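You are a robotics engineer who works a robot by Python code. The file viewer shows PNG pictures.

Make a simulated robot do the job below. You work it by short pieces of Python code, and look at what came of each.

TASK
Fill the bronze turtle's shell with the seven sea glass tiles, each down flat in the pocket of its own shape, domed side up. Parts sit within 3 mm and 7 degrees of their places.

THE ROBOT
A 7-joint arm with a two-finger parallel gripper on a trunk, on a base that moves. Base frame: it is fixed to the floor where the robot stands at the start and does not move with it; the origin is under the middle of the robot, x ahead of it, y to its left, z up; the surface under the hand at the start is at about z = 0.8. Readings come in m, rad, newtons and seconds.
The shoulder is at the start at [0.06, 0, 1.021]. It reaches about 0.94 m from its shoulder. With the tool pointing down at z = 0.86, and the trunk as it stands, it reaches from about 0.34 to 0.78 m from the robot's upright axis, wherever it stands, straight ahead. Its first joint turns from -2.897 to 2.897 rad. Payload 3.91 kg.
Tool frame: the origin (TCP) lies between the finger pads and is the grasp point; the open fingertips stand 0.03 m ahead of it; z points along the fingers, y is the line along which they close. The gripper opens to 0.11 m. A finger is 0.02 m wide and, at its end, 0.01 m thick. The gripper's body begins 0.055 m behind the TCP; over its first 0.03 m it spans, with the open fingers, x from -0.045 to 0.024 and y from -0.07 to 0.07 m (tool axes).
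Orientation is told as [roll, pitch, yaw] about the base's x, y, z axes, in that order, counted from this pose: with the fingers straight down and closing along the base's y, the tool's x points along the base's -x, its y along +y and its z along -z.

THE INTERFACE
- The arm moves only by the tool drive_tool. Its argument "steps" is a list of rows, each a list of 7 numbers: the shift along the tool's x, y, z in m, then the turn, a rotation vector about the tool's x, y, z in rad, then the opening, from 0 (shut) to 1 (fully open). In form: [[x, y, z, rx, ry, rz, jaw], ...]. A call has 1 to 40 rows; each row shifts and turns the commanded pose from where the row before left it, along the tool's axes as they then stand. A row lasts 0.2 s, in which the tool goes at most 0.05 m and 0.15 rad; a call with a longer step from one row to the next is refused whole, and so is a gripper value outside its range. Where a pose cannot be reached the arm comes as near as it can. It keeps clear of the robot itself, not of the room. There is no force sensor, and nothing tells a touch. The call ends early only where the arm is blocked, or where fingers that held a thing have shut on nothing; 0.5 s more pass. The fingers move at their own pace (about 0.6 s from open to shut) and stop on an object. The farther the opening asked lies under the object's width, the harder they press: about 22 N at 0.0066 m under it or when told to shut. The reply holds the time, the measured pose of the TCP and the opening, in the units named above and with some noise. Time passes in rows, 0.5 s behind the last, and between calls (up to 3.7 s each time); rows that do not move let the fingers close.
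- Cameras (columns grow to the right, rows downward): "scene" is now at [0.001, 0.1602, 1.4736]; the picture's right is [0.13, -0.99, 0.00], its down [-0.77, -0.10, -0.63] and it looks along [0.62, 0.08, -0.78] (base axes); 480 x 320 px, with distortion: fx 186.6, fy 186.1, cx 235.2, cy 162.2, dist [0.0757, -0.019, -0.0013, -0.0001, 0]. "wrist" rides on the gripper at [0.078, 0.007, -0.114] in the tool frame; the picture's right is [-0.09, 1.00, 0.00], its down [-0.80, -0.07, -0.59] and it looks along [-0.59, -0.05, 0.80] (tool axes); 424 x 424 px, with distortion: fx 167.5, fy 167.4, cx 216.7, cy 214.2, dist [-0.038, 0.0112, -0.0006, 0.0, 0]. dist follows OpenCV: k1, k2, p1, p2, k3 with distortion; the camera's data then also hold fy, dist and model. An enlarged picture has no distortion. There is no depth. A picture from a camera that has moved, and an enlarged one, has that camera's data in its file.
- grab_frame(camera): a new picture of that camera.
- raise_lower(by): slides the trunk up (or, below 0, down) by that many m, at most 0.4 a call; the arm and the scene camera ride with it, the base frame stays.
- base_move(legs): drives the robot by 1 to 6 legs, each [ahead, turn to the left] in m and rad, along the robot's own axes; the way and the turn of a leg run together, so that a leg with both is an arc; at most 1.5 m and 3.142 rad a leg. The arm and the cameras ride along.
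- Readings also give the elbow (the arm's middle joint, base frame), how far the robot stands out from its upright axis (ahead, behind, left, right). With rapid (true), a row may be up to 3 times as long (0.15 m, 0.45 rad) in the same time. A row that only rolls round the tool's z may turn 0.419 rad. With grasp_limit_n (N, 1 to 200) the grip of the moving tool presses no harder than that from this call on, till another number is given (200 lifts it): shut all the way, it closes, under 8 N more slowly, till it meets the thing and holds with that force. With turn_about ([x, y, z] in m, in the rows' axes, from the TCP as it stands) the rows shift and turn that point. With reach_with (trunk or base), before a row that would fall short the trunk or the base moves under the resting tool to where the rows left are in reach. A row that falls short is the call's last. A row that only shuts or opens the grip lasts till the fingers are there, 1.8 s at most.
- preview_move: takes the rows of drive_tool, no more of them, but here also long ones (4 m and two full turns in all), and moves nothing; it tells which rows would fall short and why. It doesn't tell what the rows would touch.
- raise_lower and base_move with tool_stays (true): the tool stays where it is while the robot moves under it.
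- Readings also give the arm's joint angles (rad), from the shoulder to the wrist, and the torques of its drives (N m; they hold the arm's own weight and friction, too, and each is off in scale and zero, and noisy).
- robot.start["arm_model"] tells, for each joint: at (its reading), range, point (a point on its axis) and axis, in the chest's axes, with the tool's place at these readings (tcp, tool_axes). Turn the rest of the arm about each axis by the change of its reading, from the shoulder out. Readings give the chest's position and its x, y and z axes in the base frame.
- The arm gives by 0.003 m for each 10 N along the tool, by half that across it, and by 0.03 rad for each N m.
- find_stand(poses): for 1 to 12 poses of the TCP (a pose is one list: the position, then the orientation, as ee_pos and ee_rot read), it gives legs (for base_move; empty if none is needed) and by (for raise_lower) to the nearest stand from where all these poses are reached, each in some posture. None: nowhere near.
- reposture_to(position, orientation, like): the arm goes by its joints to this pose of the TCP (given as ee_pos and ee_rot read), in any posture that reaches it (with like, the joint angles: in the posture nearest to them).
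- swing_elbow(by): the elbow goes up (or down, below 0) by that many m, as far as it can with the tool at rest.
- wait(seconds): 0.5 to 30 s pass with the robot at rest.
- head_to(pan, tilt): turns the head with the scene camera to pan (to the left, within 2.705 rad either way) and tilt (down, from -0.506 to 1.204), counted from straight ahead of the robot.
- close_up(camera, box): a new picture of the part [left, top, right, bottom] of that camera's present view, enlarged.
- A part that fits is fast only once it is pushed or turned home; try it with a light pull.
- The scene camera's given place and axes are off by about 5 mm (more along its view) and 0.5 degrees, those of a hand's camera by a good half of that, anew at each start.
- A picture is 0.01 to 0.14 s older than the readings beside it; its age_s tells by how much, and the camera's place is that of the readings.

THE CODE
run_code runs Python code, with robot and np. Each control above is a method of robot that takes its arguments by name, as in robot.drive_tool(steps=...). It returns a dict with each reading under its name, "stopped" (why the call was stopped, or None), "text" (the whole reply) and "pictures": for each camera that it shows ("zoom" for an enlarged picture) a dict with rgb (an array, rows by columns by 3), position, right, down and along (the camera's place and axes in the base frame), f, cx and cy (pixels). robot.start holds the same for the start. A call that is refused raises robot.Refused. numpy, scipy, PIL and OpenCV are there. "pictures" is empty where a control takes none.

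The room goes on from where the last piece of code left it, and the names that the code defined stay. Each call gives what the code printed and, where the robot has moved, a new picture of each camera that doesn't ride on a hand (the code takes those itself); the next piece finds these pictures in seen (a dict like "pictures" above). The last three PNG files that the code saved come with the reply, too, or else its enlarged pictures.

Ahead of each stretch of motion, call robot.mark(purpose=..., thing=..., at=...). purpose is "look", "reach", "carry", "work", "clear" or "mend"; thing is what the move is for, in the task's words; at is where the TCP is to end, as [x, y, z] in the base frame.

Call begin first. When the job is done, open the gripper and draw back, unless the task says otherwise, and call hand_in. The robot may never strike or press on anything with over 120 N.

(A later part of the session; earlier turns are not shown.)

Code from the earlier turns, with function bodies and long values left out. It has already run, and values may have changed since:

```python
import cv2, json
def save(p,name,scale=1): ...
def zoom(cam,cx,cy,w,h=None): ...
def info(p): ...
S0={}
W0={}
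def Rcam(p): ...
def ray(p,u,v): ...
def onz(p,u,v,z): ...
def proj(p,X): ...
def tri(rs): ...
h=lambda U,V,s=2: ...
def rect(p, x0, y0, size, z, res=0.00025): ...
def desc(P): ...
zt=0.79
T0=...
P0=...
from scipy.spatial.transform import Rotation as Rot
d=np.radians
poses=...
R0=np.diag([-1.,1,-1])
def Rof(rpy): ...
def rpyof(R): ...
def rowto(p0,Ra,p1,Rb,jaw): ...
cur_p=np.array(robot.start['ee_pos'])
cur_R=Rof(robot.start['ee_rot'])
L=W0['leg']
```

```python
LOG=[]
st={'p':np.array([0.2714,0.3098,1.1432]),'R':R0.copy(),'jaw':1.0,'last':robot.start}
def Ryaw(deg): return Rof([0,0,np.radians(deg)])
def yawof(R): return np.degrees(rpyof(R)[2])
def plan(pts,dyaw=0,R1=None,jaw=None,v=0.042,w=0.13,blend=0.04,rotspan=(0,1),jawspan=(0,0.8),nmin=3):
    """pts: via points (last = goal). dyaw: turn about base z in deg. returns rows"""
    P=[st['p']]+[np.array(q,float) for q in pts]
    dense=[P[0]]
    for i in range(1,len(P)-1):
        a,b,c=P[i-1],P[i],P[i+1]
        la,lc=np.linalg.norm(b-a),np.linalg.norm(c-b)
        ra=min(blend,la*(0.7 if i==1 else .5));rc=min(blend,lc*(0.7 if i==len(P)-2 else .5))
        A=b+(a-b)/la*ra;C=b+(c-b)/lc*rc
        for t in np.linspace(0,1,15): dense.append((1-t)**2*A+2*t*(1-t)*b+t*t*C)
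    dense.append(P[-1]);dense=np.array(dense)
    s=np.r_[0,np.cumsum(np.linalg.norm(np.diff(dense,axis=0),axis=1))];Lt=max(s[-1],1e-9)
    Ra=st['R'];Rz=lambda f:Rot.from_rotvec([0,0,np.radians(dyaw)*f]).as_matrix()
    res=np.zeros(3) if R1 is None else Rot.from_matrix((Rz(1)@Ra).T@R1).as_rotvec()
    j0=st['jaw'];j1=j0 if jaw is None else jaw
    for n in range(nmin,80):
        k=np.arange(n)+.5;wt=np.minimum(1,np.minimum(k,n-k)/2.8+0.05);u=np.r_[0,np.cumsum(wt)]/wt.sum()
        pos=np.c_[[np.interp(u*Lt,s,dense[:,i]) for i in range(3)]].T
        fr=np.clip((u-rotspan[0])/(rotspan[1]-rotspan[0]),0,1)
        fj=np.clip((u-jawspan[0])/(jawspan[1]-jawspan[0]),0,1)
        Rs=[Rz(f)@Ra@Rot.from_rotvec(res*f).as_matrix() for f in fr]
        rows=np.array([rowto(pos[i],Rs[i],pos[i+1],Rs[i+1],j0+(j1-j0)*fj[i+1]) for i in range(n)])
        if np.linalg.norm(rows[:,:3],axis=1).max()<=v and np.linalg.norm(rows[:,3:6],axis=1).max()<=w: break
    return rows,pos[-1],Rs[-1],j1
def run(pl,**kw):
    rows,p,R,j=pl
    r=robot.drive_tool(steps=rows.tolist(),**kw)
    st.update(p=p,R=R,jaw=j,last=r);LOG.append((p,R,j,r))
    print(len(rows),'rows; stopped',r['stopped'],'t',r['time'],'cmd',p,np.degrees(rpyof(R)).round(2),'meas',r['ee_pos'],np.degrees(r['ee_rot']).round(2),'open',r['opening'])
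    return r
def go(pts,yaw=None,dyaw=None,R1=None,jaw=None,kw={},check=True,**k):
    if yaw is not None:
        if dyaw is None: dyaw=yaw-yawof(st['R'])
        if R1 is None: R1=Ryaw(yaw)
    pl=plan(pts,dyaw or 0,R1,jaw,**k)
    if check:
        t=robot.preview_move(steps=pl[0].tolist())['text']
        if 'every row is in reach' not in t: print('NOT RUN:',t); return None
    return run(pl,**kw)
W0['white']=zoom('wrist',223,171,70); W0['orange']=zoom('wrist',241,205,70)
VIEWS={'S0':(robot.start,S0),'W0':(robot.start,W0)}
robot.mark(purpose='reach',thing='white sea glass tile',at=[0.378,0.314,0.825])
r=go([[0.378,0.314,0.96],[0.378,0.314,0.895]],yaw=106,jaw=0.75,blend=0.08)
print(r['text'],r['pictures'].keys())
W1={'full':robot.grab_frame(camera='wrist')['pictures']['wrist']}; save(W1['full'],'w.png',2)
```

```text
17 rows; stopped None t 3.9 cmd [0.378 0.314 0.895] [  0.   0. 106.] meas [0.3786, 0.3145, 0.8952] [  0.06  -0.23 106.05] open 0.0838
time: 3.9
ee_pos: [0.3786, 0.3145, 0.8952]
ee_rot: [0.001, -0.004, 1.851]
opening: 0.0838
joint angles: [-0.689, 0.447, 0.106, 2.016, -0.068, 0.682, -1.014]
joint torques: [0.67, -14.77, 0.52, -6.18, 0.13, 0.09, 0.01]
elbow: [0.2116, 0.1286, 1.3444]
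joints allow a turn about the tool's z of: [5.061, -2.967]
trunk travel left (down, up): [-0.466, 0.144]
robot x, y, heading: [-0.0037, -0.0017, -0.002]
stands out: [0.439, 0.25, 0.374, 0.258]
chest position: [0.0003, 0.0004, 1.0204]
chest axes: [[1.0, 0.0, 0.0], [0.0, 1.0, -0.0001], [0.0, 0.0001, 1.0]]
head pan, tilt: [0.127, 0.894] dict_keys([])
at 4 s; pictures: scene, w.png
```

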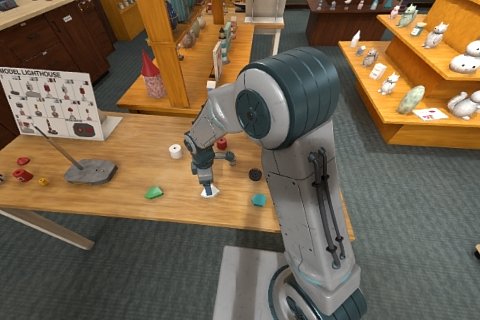

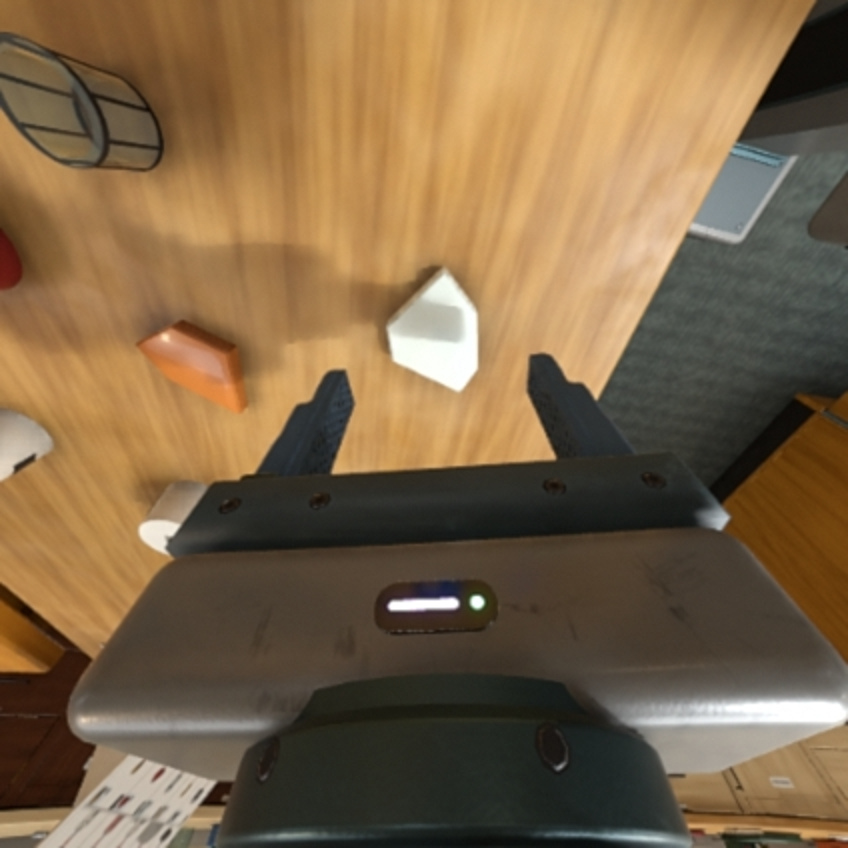

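```python
W1['white']=zoom('wrist',217,165,76); W1['orange']=zoom('wrist',97,183,72); W1['f']=zoom('wrist',220,190,125)
S1={'f':zoom('scene',208,185,78)}
VIEWS['W1']=(r,W1);VIEWS['S1']=(r,S1)
for k in ['white','orange','f']: save(W1[k],k+'.png',2)
```

```text
at 4 s; pictures: white.png, orange.png, f.png
```

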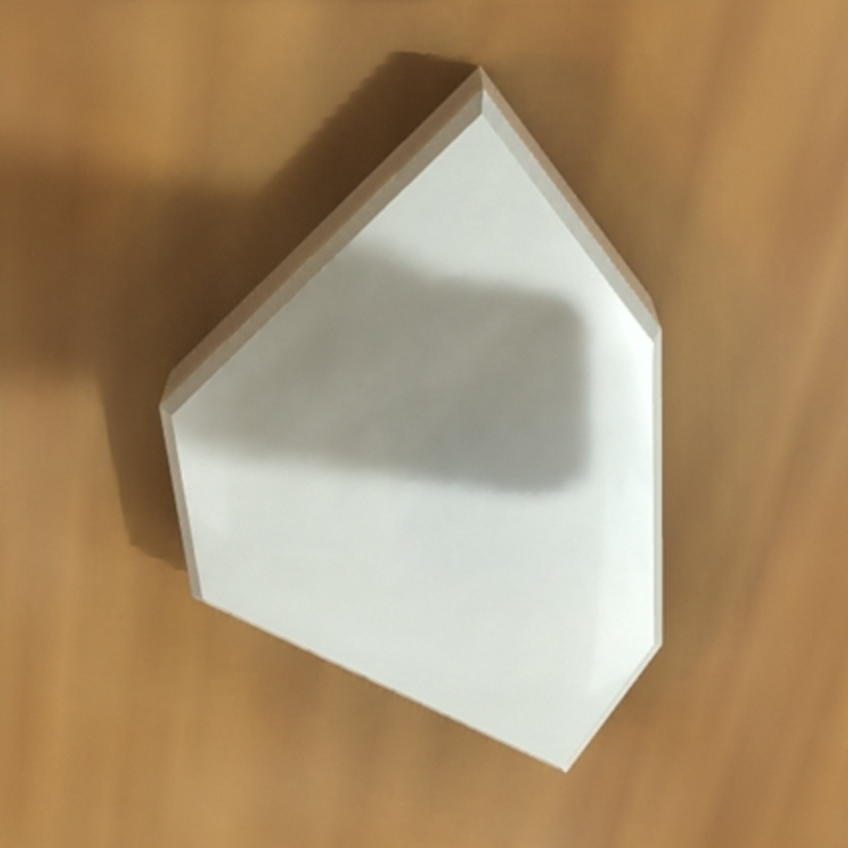

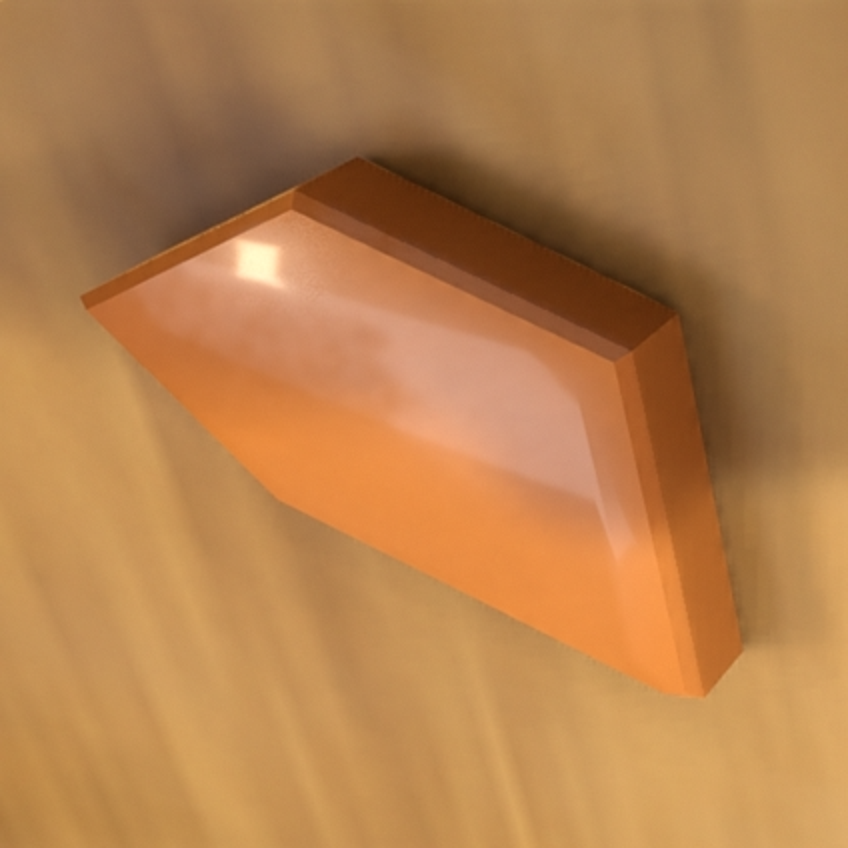

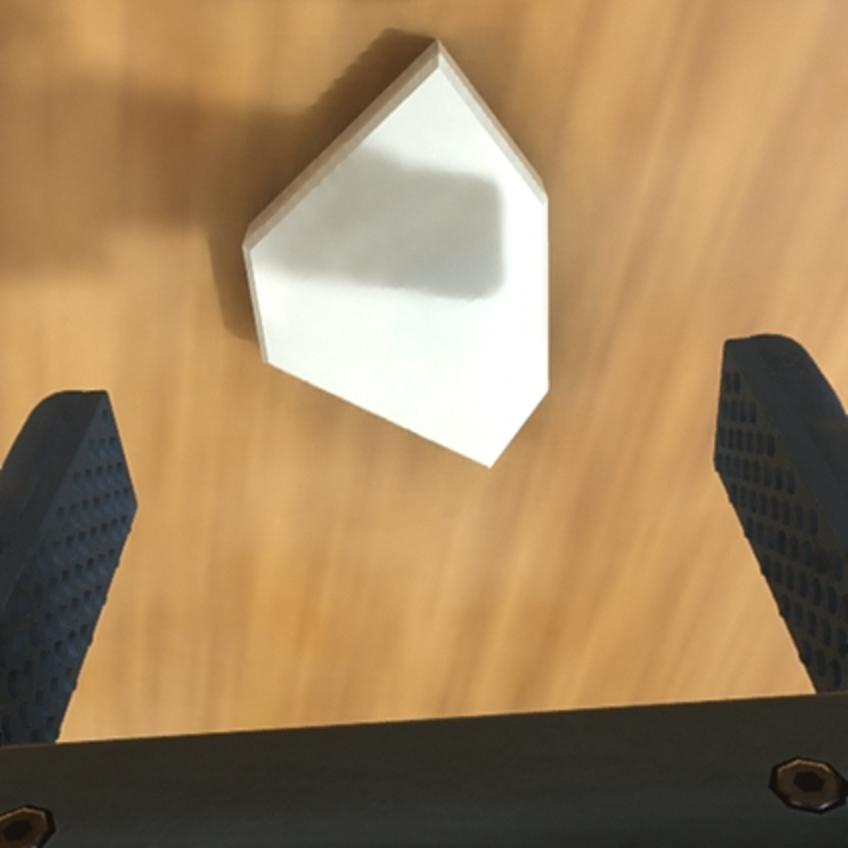

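```python
save(W0['white'],'a1.png',2);save(W0['orange'],'a2.png',2);save(S1['f'],'a3.png',2)
```

```text
at 4 s; pictures: a1.png, a2.png, a3.png
```

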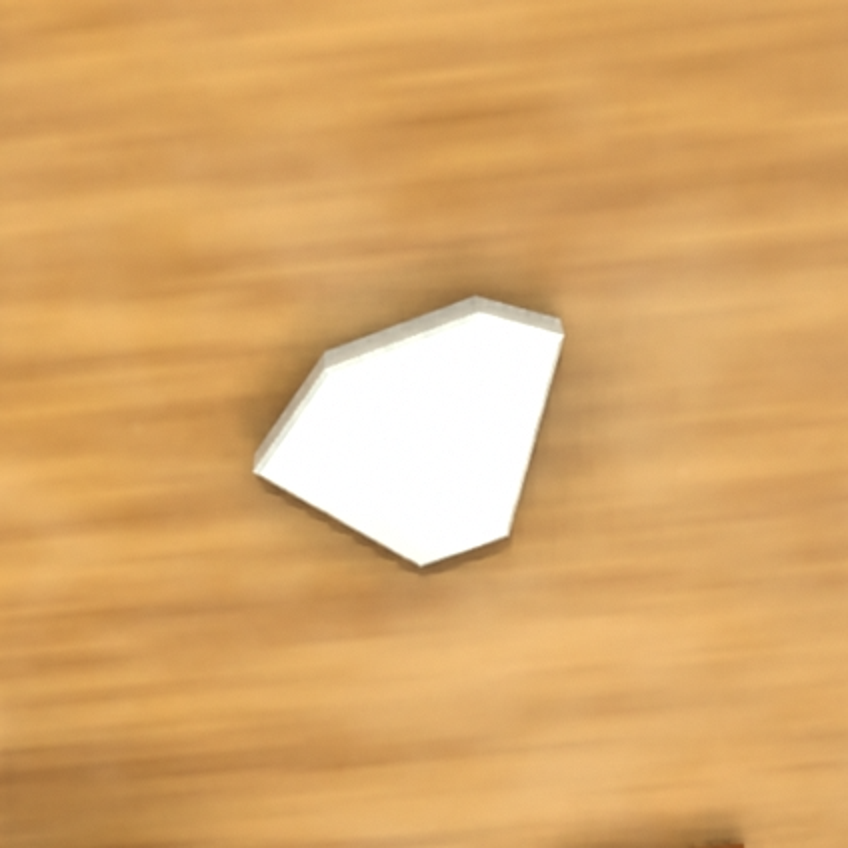

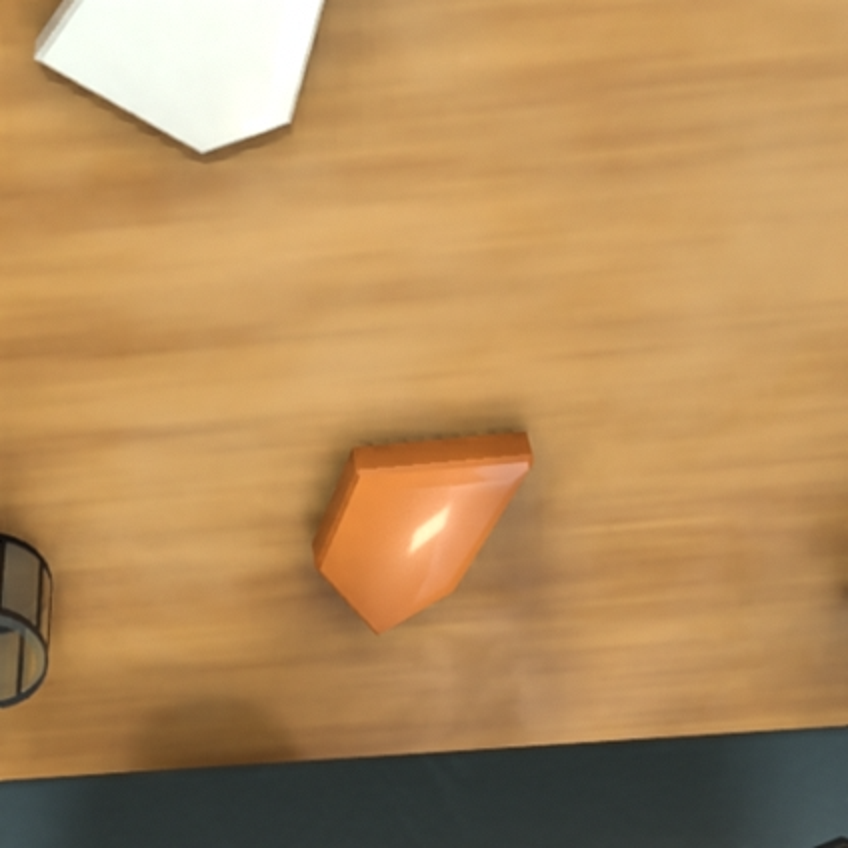

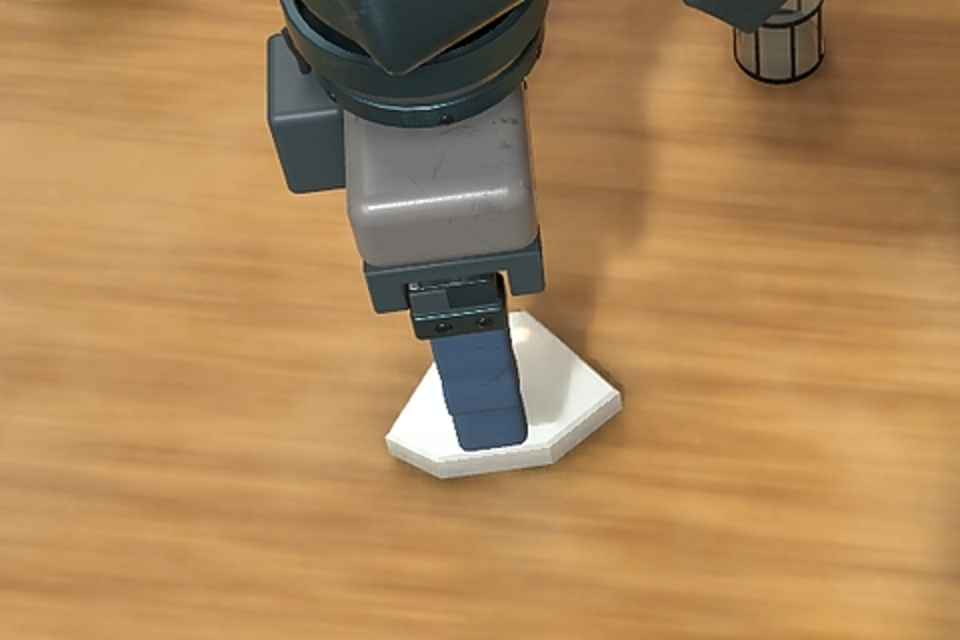

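```python
from scipy.optimize import least_squares
def mount(v):
    rd,D=VIEWS[v];p=next(iter(D.values()));Rt=Rof(rd['ee_rot'])
    return Rt.T@(p['position']-np.array(rd['ee_pos'])),Rot.from_matrix(Rt.T@Rcam(p))
for v in ('W0','W1'):
    t,R=mount(v);print(t,R.as_rotvec())
OBS=[]   # (view,key,obj,idx,level,U,V,sigma)
def add(view,key,obj,s,sig=2.0):
    for tok in s.split(';'):
        a=tok.split()
        if a: OBS.append((view,key,obj,int(a[0][:-1]),a[0][-1],float(a[1]),float(a[2]),sig))
add('W1','white','white','4b 481 66;4m 484 90;4t 482 116;3b 650 298;3m 661 328;3t 653 343;2m 662 644;2t 655 646;1t 566 771;0m 194 597;0t 203 599;5b 171 373;5m 160 406;5t 172 415')
add('W0','white','white','2b 476 296;2t 478 313;1b 560 319;1t 561 336;0t 509 535;5t 421 565;4t 257 472;3b 325 352;3t 329 371')
add('S0','b','white','2b 737 467;3b 839 453;1b 688 446;4b 902 400;0t 754 320;5t 812 312')
add('S1','f','white','1b 390 455;1m 385 440;2b 441 478;3b 551 464;4b 621 408;4m 621 394')
add('W1','orange','orange','0b 743 652;0m 706 696;1b 679 315;1m 633 349;1t 615 364;2b 359 156;2m 297 188;2t 293 209;3m 81 298;3t 88 309;4t 279 498')
add('W0','orange','orange','0b 527 432;0m 533 457;1b 354 448;1m 355 471;2b 313 543;2m 315 563;3t 379 632;4t 453 591')
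add('S0','c','orange','0b 218 582;0m 215 562;1b 342 591');add('S0','f','orange','0b 606 495;1b 729 505')
# fingertips: idx 0:(-y,+x) 1:(-y,-x) 2:(+y,+x) 3:(+y,-x)
add('W0','fl','F','0f 518 257;1f 583 460');add('W0','fr','F','2f 265 262;3f 233 480')
add('W1','f','F','0f 106 390;1f 138 505;2f 725 340;3f 714 464')
add('S0','f','F','2f 210 501;3f 243 428')
add('S0','a','teal','2b 195 546;3b 309 565;0t 219 405;5t 319 411;1m 167 474;4m 355 468')
add('W0','a','teal','2b 630 181;3b 511 184;0t 654 338;5t 552 348;4t 495 297;1b 681 240')
add('S0','a','purple','1b 575 449;0t 667 347;2b 746 497;3b 804 487;3m 811 471;4t 773 385')
add('W0','a','purple','1b 311 364;0t 261 484;2b 134 346;3m 69 384;4t 143 462')
PAR={};PRI={}
def setp(n,v,s=None,m=None):
    PAR[n]=np.atleast_1d(np.array(v,float)).copy()
    if s is not None: PRI[n]=(PAR[n].copy() if m is None else np.atleast_1d(np.array(m,float)),np.broadcast_to(np.array(s,float),PAR[n].shape).copy())
setp('zt',0.79,0.03);setp('h1',0.009,0.003);setp('h2',0.012,0.003);setp('bev',0.001,0.002)
setp('mW',np.zeros(6),[.003]*3+[.005]*3);setp('mS',np.zeros(6),[.005,.005,.008]+[.009]*3)
setp('fW',0,0.004);setp('fS',0,0.004)
setp('fing',[0.0097,0.0003,0.0298],[0.0005,0.0005,0.0003])
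for k,(p,pts) in T0.items(): setp(k,[onz(p,*h(*a),zt+0.008)[:2] for a in pts],0.03)
setp('orange',[onz(W0['b'],*h(*a),zt+0.008)[:2] for a in [(613,594),(460,603),(423,683),(478,745),(545,709)]],0.03)
def inset(P,b):
    e=np.roll(P,-1,0)-P;e/=np.linalg.norm(e,axis=1)[:,None];n=np.c_[-e[:,1],e[:,0]];m=np.roll(n,1,0)
    return P+b*(n+m)/(1+(n*m).sum(1))[:,None]
MN={}
def upd_mount():
    ms=[mount(v) for v in VIEWS if v[0]=='W']
    MN['t']=np.mean([m[0] for m in ms],0);MN['R']=Rot.concatenate([m[1] for m in ms]).mean().as_matrix()
def rv(v): return cv2.Rodrigues(np.array(v,float))[0]
_oc={}
def ortho(view):
    if view not in _oc:
        p=next(iter(VIEWS[view][1].values()));U,_,Vt=np.linalg.svd(Rcam(p));_oc[view]=(np.array(p['position'],float),U@Vt)
    return _oc[view]
def toolpose(view,Q=None):
    Q=Q or PAR;view='W'+view[1:]
    c,Rc=ortho(view);Rt=Rc@MN['R'].T;pt=c-Rt@MN['t']
    e=Q.get('e'+view,np.zeros(6));return pt+e[:3],rv(e[3:])@Rt
def campose(view,Q=None):
    Q=Q or PAR
    if view[0]=='W':
        pt,Rt=toolpose(view,Q);m=Q['mW'];return pt+Rt@(MN['t']+m[:3]),Rt@rv(m[3:])@MN['R']
    c,Rc=ortho(view);m=Q['mS']+Q.get('e'+view,np.zeros(6));return c+Rc@m[:3],Rc@rv(m[3:])
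def cam(view,key,Q=None):
    Q=Q or PAR;p=dict(VIEWS[view][1][key]);c,R=campose(view,Q);k=1+Q['f'+view[0]][0]
    p.update(position=c,right=R[:,0],down=R[:,1],along=R[:,2],f=p['f']*k)
    if 'fy' in p:p['fy']*=k
    return p
def pts3(obj,lev,view,Q):
    if obj=='F':
        pt,Rt=toolpose(view,Q);x,e,z=Q['fing'];y=(VIEWS[view][0]['opening']+Q['oW'+view[1:]][0])/2+e
        return pt+np.array([[x,-y,z],[-x,-y,z],[x,y,z],[-x,y,z]])@Rt.T
    name,_,state=obj.partition('@');P=Q[name]
    if name.startswith('P'):
        z=Q['zt'][0]+{'r':Q['hr'][0],'f':Q['hr'][0]-Q['dp'][0],'b':0}[lev]
        if lev=='f':P=inset(P,Q['pin'][0])
        return np.c_[P,np.full(len(P),z)]
    c=P.mean(0)
    if lev=='t':P=inset(P,Q['bev'][0])
    z={'b':0,'m':Q['h1'][0],'t':Q['h2'][0]}[lev]
    if not state: return np.c_[P,np.full(len(P),z+Q['zt'][0])]
    g=Q[obj];X=np.c_[P-c,np.full(len(P),z)]@(rv([g[3],g[4],0])@rv([0,0,g[5]])).T+g[:3]
    if state[0]=='h':
        pt,Rt=toolpose(view,Q);return pt+X@(Rt@R0.T).T
    return X+[0,0,Q['zt'][0]+Q['hr'][0]-Q['dp'][0]]
def solve(verbose=True,thr=5):
    upd_mount()
    for v in VIEWS:
        if 'e'+v not in PAR: setp('e'+v,np.zeros(6),[.0003]*3+[.0008]*3 if v[0]=='W' else [.0002]*3+[.0003]*3)
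        if v[0]=='W' and 'o'+v not in PAR and any(o[2]=='F' and o[0][1:]==v[1:] for o in OBS): setp('o'+v,0,0.0003)
    names=list(PAR);sz=[PAR[n].size for n in names];off=np.r_[0,np.cumsum(sz)]
    G={}
    for o in OBS:G.setdefault((o[0],o[1],o[2],o[4]),[]).append(o)
    GG=[(k,np.array([o[3] for o in v]),np.array([h(o[5],o[6]) for o in v]),np.array([o[7] for o in v])) for k,v in G.items()]
    un=lambda x:{n:x[off[i]:off[i+1]].reshape(PAR[n].shape) for i,n in enumerate(names)}
    def gres(g,Q,cc):
        (view,key,obj,lev),idx,uv,sg=g
        if view not in cc:cc[view]=campose(view,Q)
        c,R=cc[view];p=VIEWS[view][1][key];X=(pts3(obj,lev,view,Q)[idx]-c)@R
        return ((X[:,:2]/X[:,2:]*p['f']*(1+Q['f'+view[0]][0])+[p['cx'],p['cy']]-uv)*2/sg[:,None]).ravel()
    def dep(n,g):
        view,key,obj,lev=g[0]
        if n[0] in 'eo' and n[1] in 'WS': return view[1:]==n[2:]
        if n in('zt','h1','h2','bev','mW','mS','fW','fS','fing','hr','dp','pin'):return True
        return n==obj or n==obj.partition('@')[0]
    x=np.concatenate([PAR[n].ravel() for n in names]);m0=np.concatenate([PRI[n][0].ravel() for n in names]);s0=np.concatenate([PRI[n][1].ravel() for n in names])
    ro=np.r_[0,np.cumsum([2*len(g[1]) for g in GG])]
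    for it in range(8):
        Q=un(x);cc={};r0=np.concatenate([gres(g,Q,cc) for g in GG]);J=np.zeros((len(r0),len(x)))
        for i,n in enumerate(names):
            gi=[a for a,g in enumerate(GG) if dep(n,g)]
            for j in range(off[i],off[i+1]):
                x[j]+=1e-6;cc={}
                for a in gi:J[ro[a]:ro[a+1],j]=(gres(GG[a],Q,cc)-r0[ro[a]:ro[a+1]])/1e-6
                x[j]-=1e-6
        wt=1/np.sqrt(1+(r0/1.5)**2);H=J.T@(J*wt[:,None])+np.diag(1/s0**2)
        dx=-np.linalg.solve(H,J.T@(wt*r0)+(x-m0)/s0**2);x=x+dx
        if np.abs(dx).max()<3e-5:break
    Q=un(x);PAR.update({n:Q[n].copy() for n in names});global SD;SD=un(np.sqrt(np.diag(np.linalg.inv(H))))
    cc={};al=[]
    for g in GG:
        rr=gres(g,PAR,cc).reshape(-1,2)*g[3][:,None];al+=list(rr.ravel())
        for i,e in zip(g[1],rr):
            if np.linalg.norm(e)>thr:print('  resid',g[0],i,e.round(1))
    print('rms px',np.sqrt(np.mean(np.square(al))).round(2))
    if verbose:
        for n in ('zt','h1','h2','bev','hr','dp','pin','mW','mS','fW','fS','fing'):
            if n in PAR:print(n,PAR[n],'+-',SD[n])
solve()
for k in ('white','orange','teal','purple'):print(k,desc(PAR[k]))
print(PAR['white'],SD['white'])
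```

```text
[ 0.0785  0.0077 -0.1141] [-0.4821 -0.5251  1.5975]
[ 0.0766  0.0073 -0.1118] [-0.4837 -0.5275  1.595 ]
  resid ('W0', 'white', 'white', 't') 2 [0.3 5.8]
rms px 1.23
zt [0.7992] +- [0.0011]
h1 [0.0105] +- [0.0002]
h2 [0.0122] +- [0.0002]
bev [0.0012] +- [0.0001]
mW [-0.0007 -0.0035 -0.0005 -0.0027  0.0011 -0.0012] +- [0.0007 0.0003 0.001  0.0016 0.0018 0.0015]
mS [ 0.0014 -0.0044 -0.0062  0.0039 -0.0051  0.0064] +- [0.0019 0.0012 0.0033 0.0022 0.0024 0.0017]
fW [-0.0007] +- [0.0032]
fS [-0.0011] +- [0.0037]
fing [0.0096 0.0009 0.0298] +- [0.0001 0.0003 0.0003]
white c=[0.376  0.3178] L=[50.5 20.6 36.8 30.4 46.7 22.8] ang=[123.  92. 145. 145.  87. 127.] dir=[ 163. -109.  -74.  -39.   54.  106.]
orange c=[0.5325 0.3635] L=[47.2 34.  31.7 26.6 48.8] ang=[ 64. 113. 125.  89. 148.] dir=[-89. -21.  33. 124. 156.]
teal c=[0.3625 0.1152] L=[30.5 22.  36.5 33.  23.  34.4] ang=[118. 125. 122. 109. 126. 120.] dir=[ 154. -151.  -93.  -23.   32.   92.]
purple c=[ 0.3986 -0.0318] L=[46.4 55.5 19.9 31.7 37.6] ang=[109.  64. 150.  91. 125.] dir=[ 143. -101.  -72.   17.   72.]
[[0.4032 0.3365]
 [0.3549 0.3511]
 [0.3482 0.3316]
 [0.3583 0.2962]
 [0.3818 0.277 ]
 [0.4096 0.3146]] [[0.0004 0.0005]
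 [0.0004 0.0005]
 [0.0004 0.0005]
 [0.0003 0.0005]
 [0.0003 0.0005]
 [0.0004 0.0005]]
at 4 s; pictures: none, as the robot has not moved
```

```python
for k,p in W1.items(): print(k,p['position'],p['along'],p['right'],p['age_s'])
for i in range(3):
    g=robot.grab_frame(camera='wrist');p=g['pictures']['wrist'];print(p['position'],p['along'],g['text'],g['taken'])
AM=robot.start['arm_model']
def fk(rd):
    q=np.array(rd['joint angles'])-AM['at'];R=np.eye(3);t=np.zeros(3)
    for a,pt,dq in zip(AM['axis'],AM['point'],q):
        Rj=rv(np.array(a)*dq);pt=np.array(pt);t=t+R@(pt-Rj@pt);R=R@Rj
    return np.array(rd['chest position'])+t+R@AM['tcp'],np.degrees(rpyof(R@np.array(AM['tool_axes']).T))
print(fk(robot.start),fk(r))
for v in('W0','W1'):
    p,R=toolpose(v);print(v,p,np.degrees(rpyof(R)),PAR['e'+v])
```

```text
full [0.393  0.2385 1.0067] [-0.1164  0.5879 -0.8005] [-0.9813 -0.1925  0.0013] 0.025
white [0.393  0.2385 1.0067] [-0.1164  0.5879 -0.8005] [-0.9813 -0.1925  0.0013] 0.025
orange [0.393  0.2385 1.0067] [-0.1164  0.5879 -0.8005] [-0.9813 -0.1925  0.0013] 0.025
f [0.393  0.2385 1.0067] [-0.1164  0.5879 -0.8005] [-0.9813 -0.1925  0.0013] 0.025
[0.393  0.2385 1.0067] [-0.1164  0.5879 -0.8005] taken 
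[0.393  0.2385 1.0067] [-0.1164  0.5879 -0.8005] taken 
[0.393  0.2385 1.0067] [-0.1164  0.5879 -0.8005] taken 
(array([0.272 , 0.3096, 1.1424]), array([-0.0104,  0.0297, -0.0567])) (array([0.3789, 0.3141, 0.8939]), array([  0.0889,  -0.1448, 106.0846]))
W0 [0.27   0.3105 1.1446] [-0.015   0.0233 -0.0326] [ 0.      0.0001 -0.0001  0.0001  0.0001  0.0003]
W1 [0.3785 0.3155 0.8942] [  0.0245  -0.3058 106.0932] [-0.     -0.0001  0.     -0.      0.     -0.0002]
at 4 s; pictures: none, as the robot has not moved
```

```python
def centroid(P):
    x,y=P.T;c=x*np.roll(y,-1)-np.roll(x,-1)*y
    return np.array([((x+np.roll(x,-1))*c).sum(),((y+np.roll(y,-1))*c).sum()])/(3*c.sum())
def inframe(P,c,yaw):
    a=np.radians(yaw);return (np.array(P)-c)@np.array([[np.cos(a),-np.sin(a)],[np.sin(a),np.cos(a)]])*1000
print(inframe(PAR['white'],[0.3802,0.318],106).round(1),inframe(centroid(PAR['white']),[0.3802,0.318],106))
robot.mark(purpose='reach',thing='white sea glass tile',at=[0.380,0.3175,0.835])
r=go([[0.380,0.3175,0.86],[0.380,0.3175,0.835]],yaw=106,jaw=0.66,v=0.025)
W2={'f':zoom('wrist',220,190,125)};S2={'f':zoom('scene',208,185,78)}
VIEWS['W2']=(r,W2);VIEWS['S2']=(r,S2)
save(W2['f'],'a1.png',2);save(S2['f'],'a2.png',2)
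print(mount('W2')[0],mount('W2')[1].as_rotvec(),fk(r))
```

```text
[[ 11.5 -27.2]
 [ 38.8  15.2]
 [ 21.9  27. ]
 [-14.9  27.1]
 [-39.9   9.8]
 [-11.4 -27.3]] [-0.0095  2.8393]
4 rows; stopped None t 5.2 cmd [0.38   0.3175 0.835 ] [  0.   0. 106.] meas [0.3798, 0.3191, 0.8357] [  0.11  -0.23 106.05] open 0.073
[ 0.0796  0.0079 -0.1139] [-0.4793 -0.5259  1.5962] (array([0.381 , 0.3175, 0.8354]), array([  0.0081,  -0.2054, 106.0638]))
at 5 s; pictures: scene, a1.png, a2.png
```

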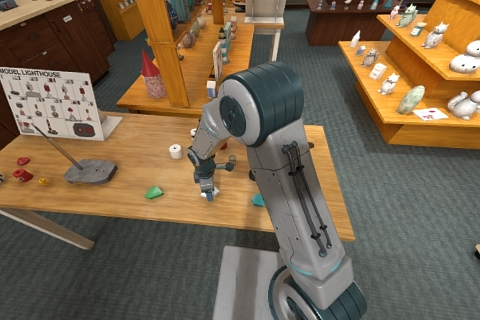

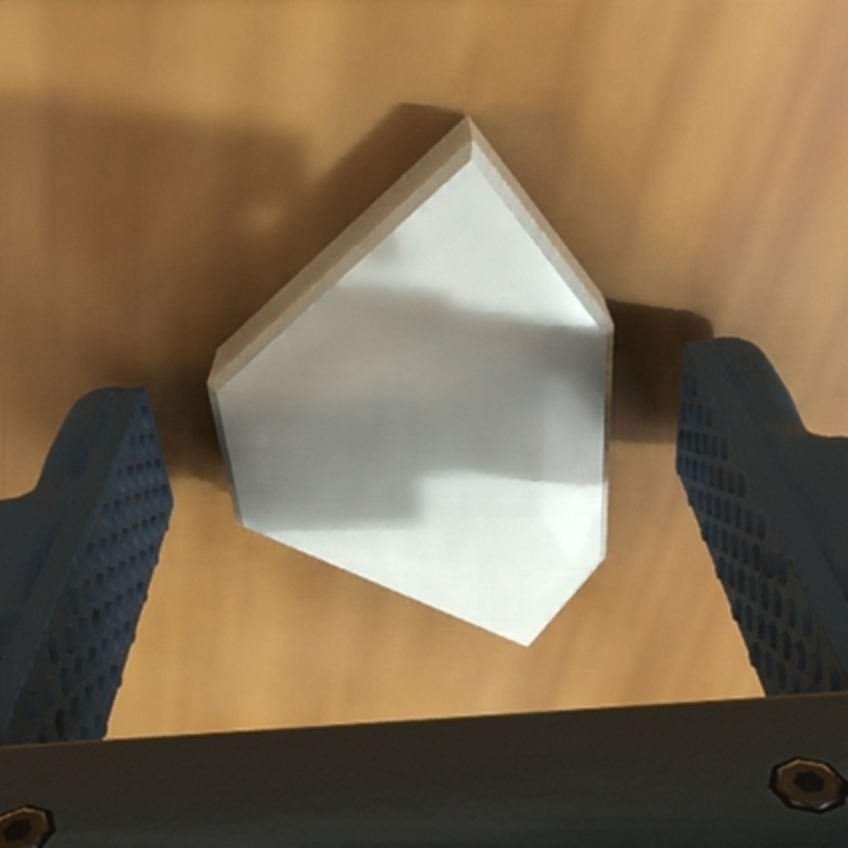

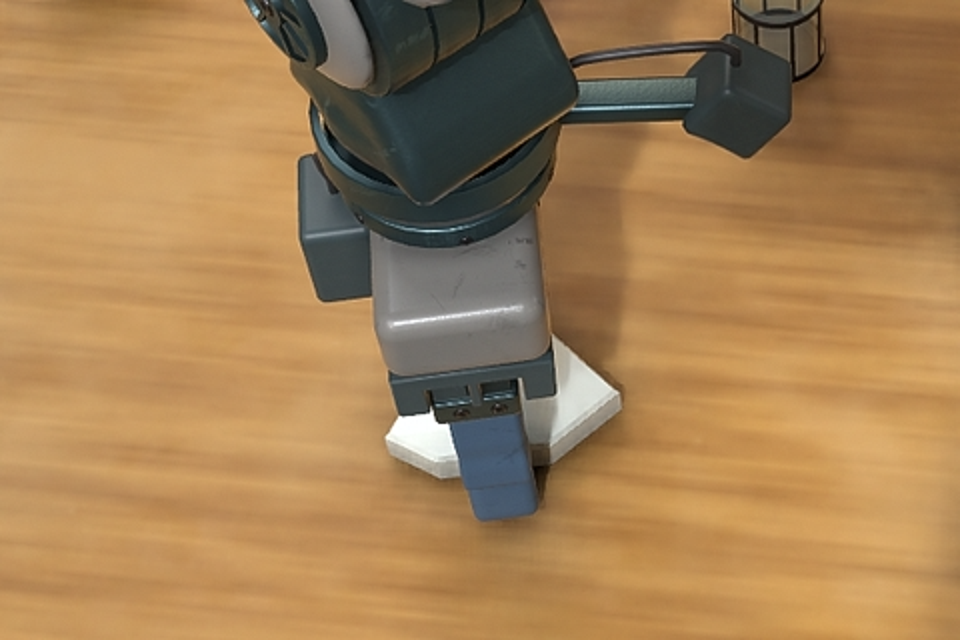

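```python
_tp={}
def tool0(view):
    if view not in _tp:
        rd=VIEWS[view][0];c,Rc=ortho(view);Rt=Rc@MN['R'].T;pt=c-Rt@MN['t'];pf,rf=fk(rd)
        _tp[view]=((pt+np.array(rd['ee_pos'])+pf*1.5)/3.5,Rot.from_matrix([Rt,Rof(rd['ee_rot']),Rof(np.radians(rf))]).mean().as_matrix())
    return _tp[view]
def toolpose(view,Q=None):
    Q=Q or PAR;view='W'+view[1:];pt,Rt=tool0(view)
    e=Q.get('e'+view,np.zeros(6));return pt+e[:3],rv(e[3:])@Rt
def upd_mount():
    ms=[mount(v) for v in VIEWS if v[0]=='W']
    MN['t']=np.mean([m[0] for m in ms],0);MN['R']=Rot.concatenate([m[1] for m in ms]).mean().as_matrix();_tp.clear()
    for v in VIEWS:
        if v[0]=='W': setp('e'+v,PAR.get('e'+v,np.zeros(6)),[.0005]*3+[.0008]*3,np.zeros(6))
add('W2','f','white','4b 468 115;4m 472 139;4t 470 160;3b 603 295;3m 614 325;3t 606 336;2m 606 555;1t 527 646;0m 236 523;0t 244 525;5b 217 349;5m 207 384;5t 217 391')
add('W2','f','F','0f 146 387;1f 174 502;2f 685 343;3f 677 467')
solve()
p,R=toolpose('W2');print(p,np.degrees(rpyof(R)),'tip above table',p[2]-PAR['fing'][2]-PAR['zt'][0]);print(inframe(PAR['white'],p[:2],yawof(R)).round(1))
```

```text
resid ('W0', 'white', 'white', 't') 2 [0.1 6.1]
rms px 1.17
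zt [0.801] +- [0.0011]
h1 [0.0104] +- [0.0002]
h2 [0.0122] +- [0.0002]
bev [0.0012] +- [0.0001]
mW [-0.0013 -0.0032 -0.     -0.001  -0.0003 -0.0004] +- [0.0007 0.0004 0.0009 0.0017 0.0019 0.0014]
mS [ 0.0005 -0.004  -0.0032  0.0053 -0.0034  0.0057] +- [0.0019 0.0014 0.0033 0.0022 0.0025 0.0017]
fW [-0.0002] +- [0.0032]
fS [-0.0006] +- [0.0037]
fing [0.0096 0.0009 0.0298] +- [0.0001 0.0003 0.0003]
[0.3803 0.3177 0.8356] [  0.0539  -0.1905 106.0604] tip above table 0.004791909533531591
[[ 10.5 -27.3]
 [ 37.8  14.8]
 [ 20.9  26.6]
 [-15.5  26.8]
 [-40.4   9.6]
 [-12.2 -27.3]]
at 5 s; pictures: none, as the robot has not moved
```

```python
setp('hr',0.015,0.004);setp('dp',0.006,0.003);setp('pin',0,0.001)
cs=cam('S0','turtle')
for k,pts in P0.items():
    setp('P'+k,[onz(cs,*h(*a),0.815)[:2] for a in pts],0.03)
    add('S0','turtle','P'+k,';'.join('%dr %d %d'%(i,*a) for i,a in enumerate(pts)),3.0)
    print(k,desc(PAR['P'+k]))
def grip(j,n=1,**kw):
    return run((np.array([[0,0,0,0,0,0,j]]*n,float),st['p'],st['R'],j),**kw)
def snap(name,r,**boxes):
    D={k:zoom('wrist',*b) for k,b in boxes.items()};VIEWS[name]=(r,D)
    for k in D: save(D[k],name+k+'.png',2)
    return D
r=grip(0)
snap('W3',r,f=(220,190,125));
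```

```text
centre c=[0.6997 0.0034] L=[30.4 23.5 38.1 34.6 20.7 35.4] ang=[117. 127. 117. 110. 124. 124.] dir=[ 125.  178. -119.  -50.    7.   62.]
tail c=[0.699  0.0718] L=[21.7 36.1 32.1 47.7 22.8 51. ] ang=[ 93. 147. 142.  88. 129. 121.] dir=[ 146.  179. -142.  -50.    0.   59.]
nearL c=[0.6498 0.0259] L=[47.4 56.2 20.9 31.7 38.4] ang=[112.  63. 148.  94. 122.] dir=[ 129. -115.  -83.    2.   60.]
nearR c=[ 0.6544 -0.0312] L=[34.9 31.8 31.  45.9 49.1] ang=[110. 129.  85. 152.  65.] dir=[ 131. -178.  -83.  -55.   60.]
1 rows; stopped None t 6.2 cmd [0.38   0.3175 0.835 ] [  0.   0. 106.] meas [0.3798, 0.3192, 0.8356] [  0.06  -0.11 106.05] open 0.0535
at 6 s; pictures: scene, W3f.png
```

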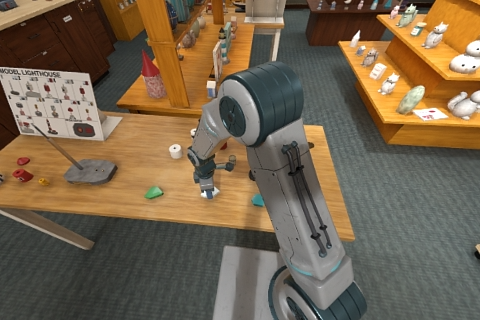

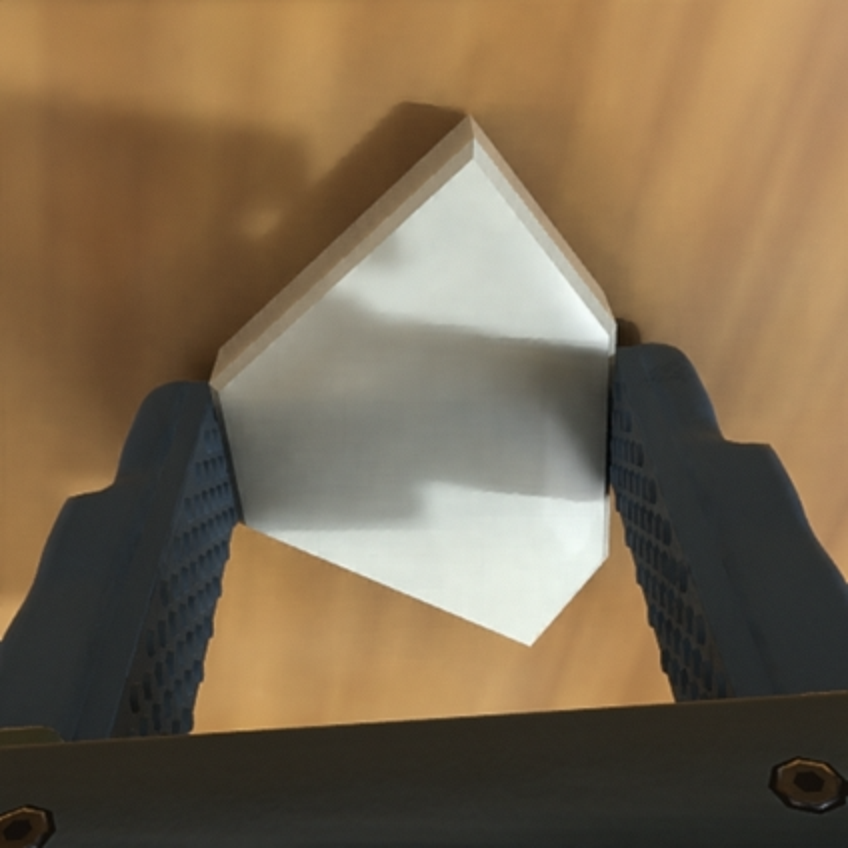

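```python
def R2(a): a=np.radians(a);return np.array([[np.cos(a),-np.sin(a)],[np.sin(a),np.cos(a)]])
def gaps(T,P):
    e=np.roll(P,-1,0)-P;e/=np.linalg.norm(e,axis=1)[:,None];n=np.c_[-e[:,1],e[:,0]]
    return np.c_[((T-P)*n).sum(1),((np.roll(T,-1,0)-P)*n).sum(1)]
def fitin(Tl,P,quiet=False):
    """Tl: tile polygon in hand frame (yaw 0). returns tcp xy, yaw"""
    out=[]
    if len(Tl)!=len(P): return None
    for s in range(len(P)):
        Ps=np.roll(P,-s,0);A=Tl-Tl.mean(0);B=Ps-Ps.mean(0)
        a=np.degrees(np.arctan2((A[:,0]*B[:,1]-A[:,1]*B[:,0]).sum(),(A*B).sum()))
        t=Ps.mean(0)-R2(a)@Tl.mean(0)
        f=least_squares(lambda x:(gaps(Tl@R2(x[2]).T+x[:2],Ps).ravel()-x[3])*1000,[*t,a,0.0005],x_scale=[1e-3,1e-3,1,1e-3])
        out.append((np.sqrt(np.mean(f.fun**2)),s,f.x,gaps(Tl@R2(f.x[2]).T+f.x[:2],Ps)))
    out.sort(key=lambda o:o[0]);e,s,x,g=out[0]
    if not quiet:print('fit rms %.2f (next %.2f) shift %d xy %s yaw %.2f clear %.2f'%(e,out[1][0],s,x[:2],x[2],x[3]*1000),(g*1000).round(1).tolist())
    return x[:2],x[2],e
xy,yw,_=fitin(inframe(PAR['white'],p[:2],yawof(R))/1000,PAR['Ptail'])
robot.mark(purpose='carry',thing='white sea glass tile',at=[*xy,0.846])
r=go([[0.380,0.3175,0.93],[*xy,0.93],[*xy,0.875]],yaw=yw,rotspan=(0.08,0.9),blend=0.06)
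snap('W4',r,all=(200,150,280),f=(220,190,125));
```

```text
fit rms 0.46 (next 5.43) shift 5 xy [0.6988 0.0679] yaw 1.30 clear 0.77 [[1.2, 0.6], [0.2, 0.4], [0.6, 1.7], [1.3, 0.4], [0.8, 0.1], [0.7, 1.2]]
20 rows; stopped None t 10.5 cmd [0.6988 0.0679 0.875 ] [0.  0.  1.3] meas [0.6985, 0.0684, 0.8755] [ 0.11 -0.11  1.38] open 0.0535
at 10 s; pictures: scene, W4all.png, W4f.png
```

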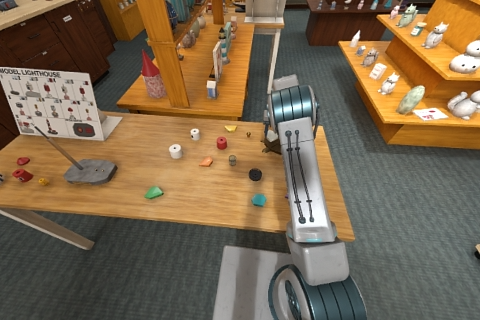

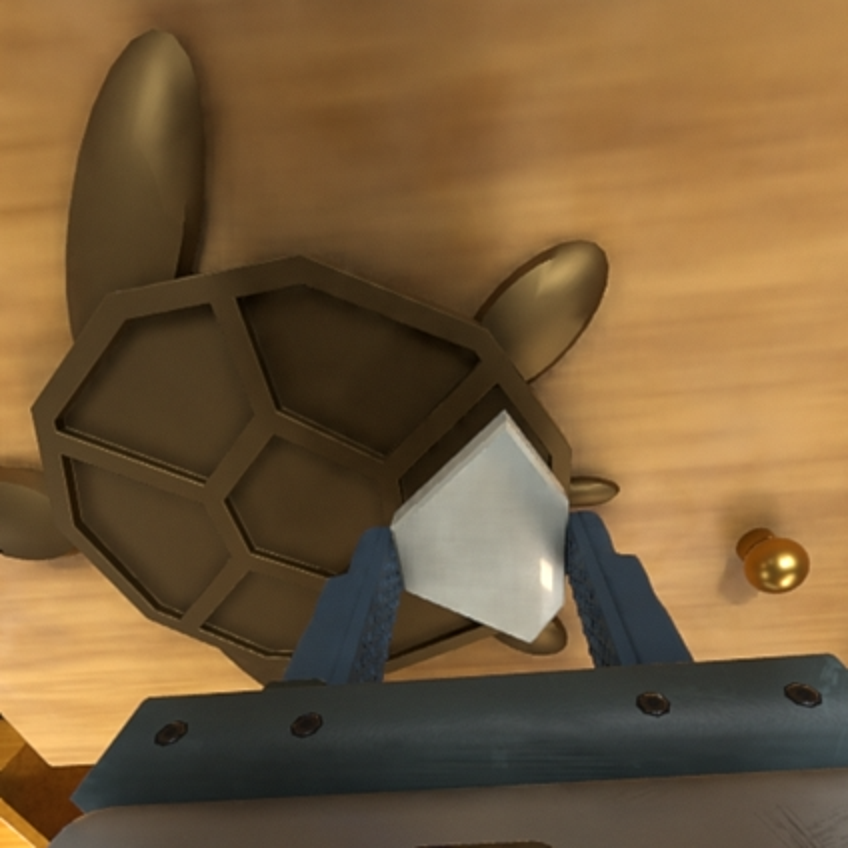

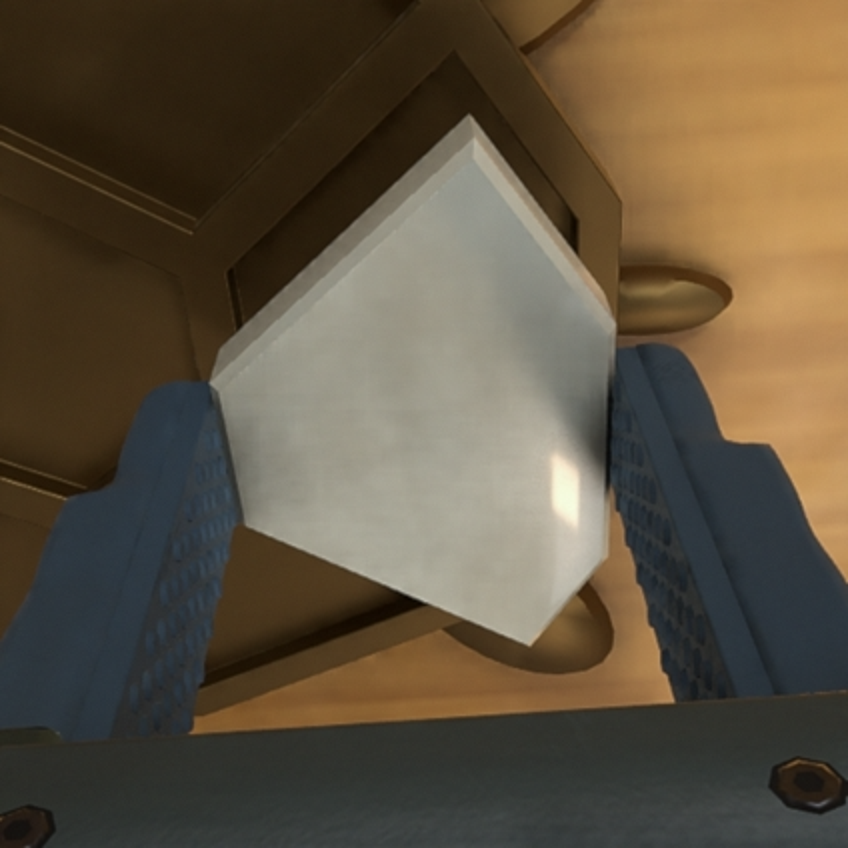

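```python
def enh(p,hi=130,g=0.75):
    a=np.asarray(p['rgb']).astype(float);return dict(p,rgb=(np.clip(a/hi,0,1)**g*255).astype(np.uint8))
def more(name,hi=130,**boxes):
    D=VIEWS[name][1]
    for k,b in boxes.items():
        D[k]=zoom('wrist' if name[0]=='W' else 'scene',*b);save(enh(D[k],hi),name+k+'.png',2)
more('W4',a=(192,135,120),b=(115,135,100),c=(125,185,100))
```

```text
at 10 s; pictures: W4a.png, W4b.png, W4c.png
```

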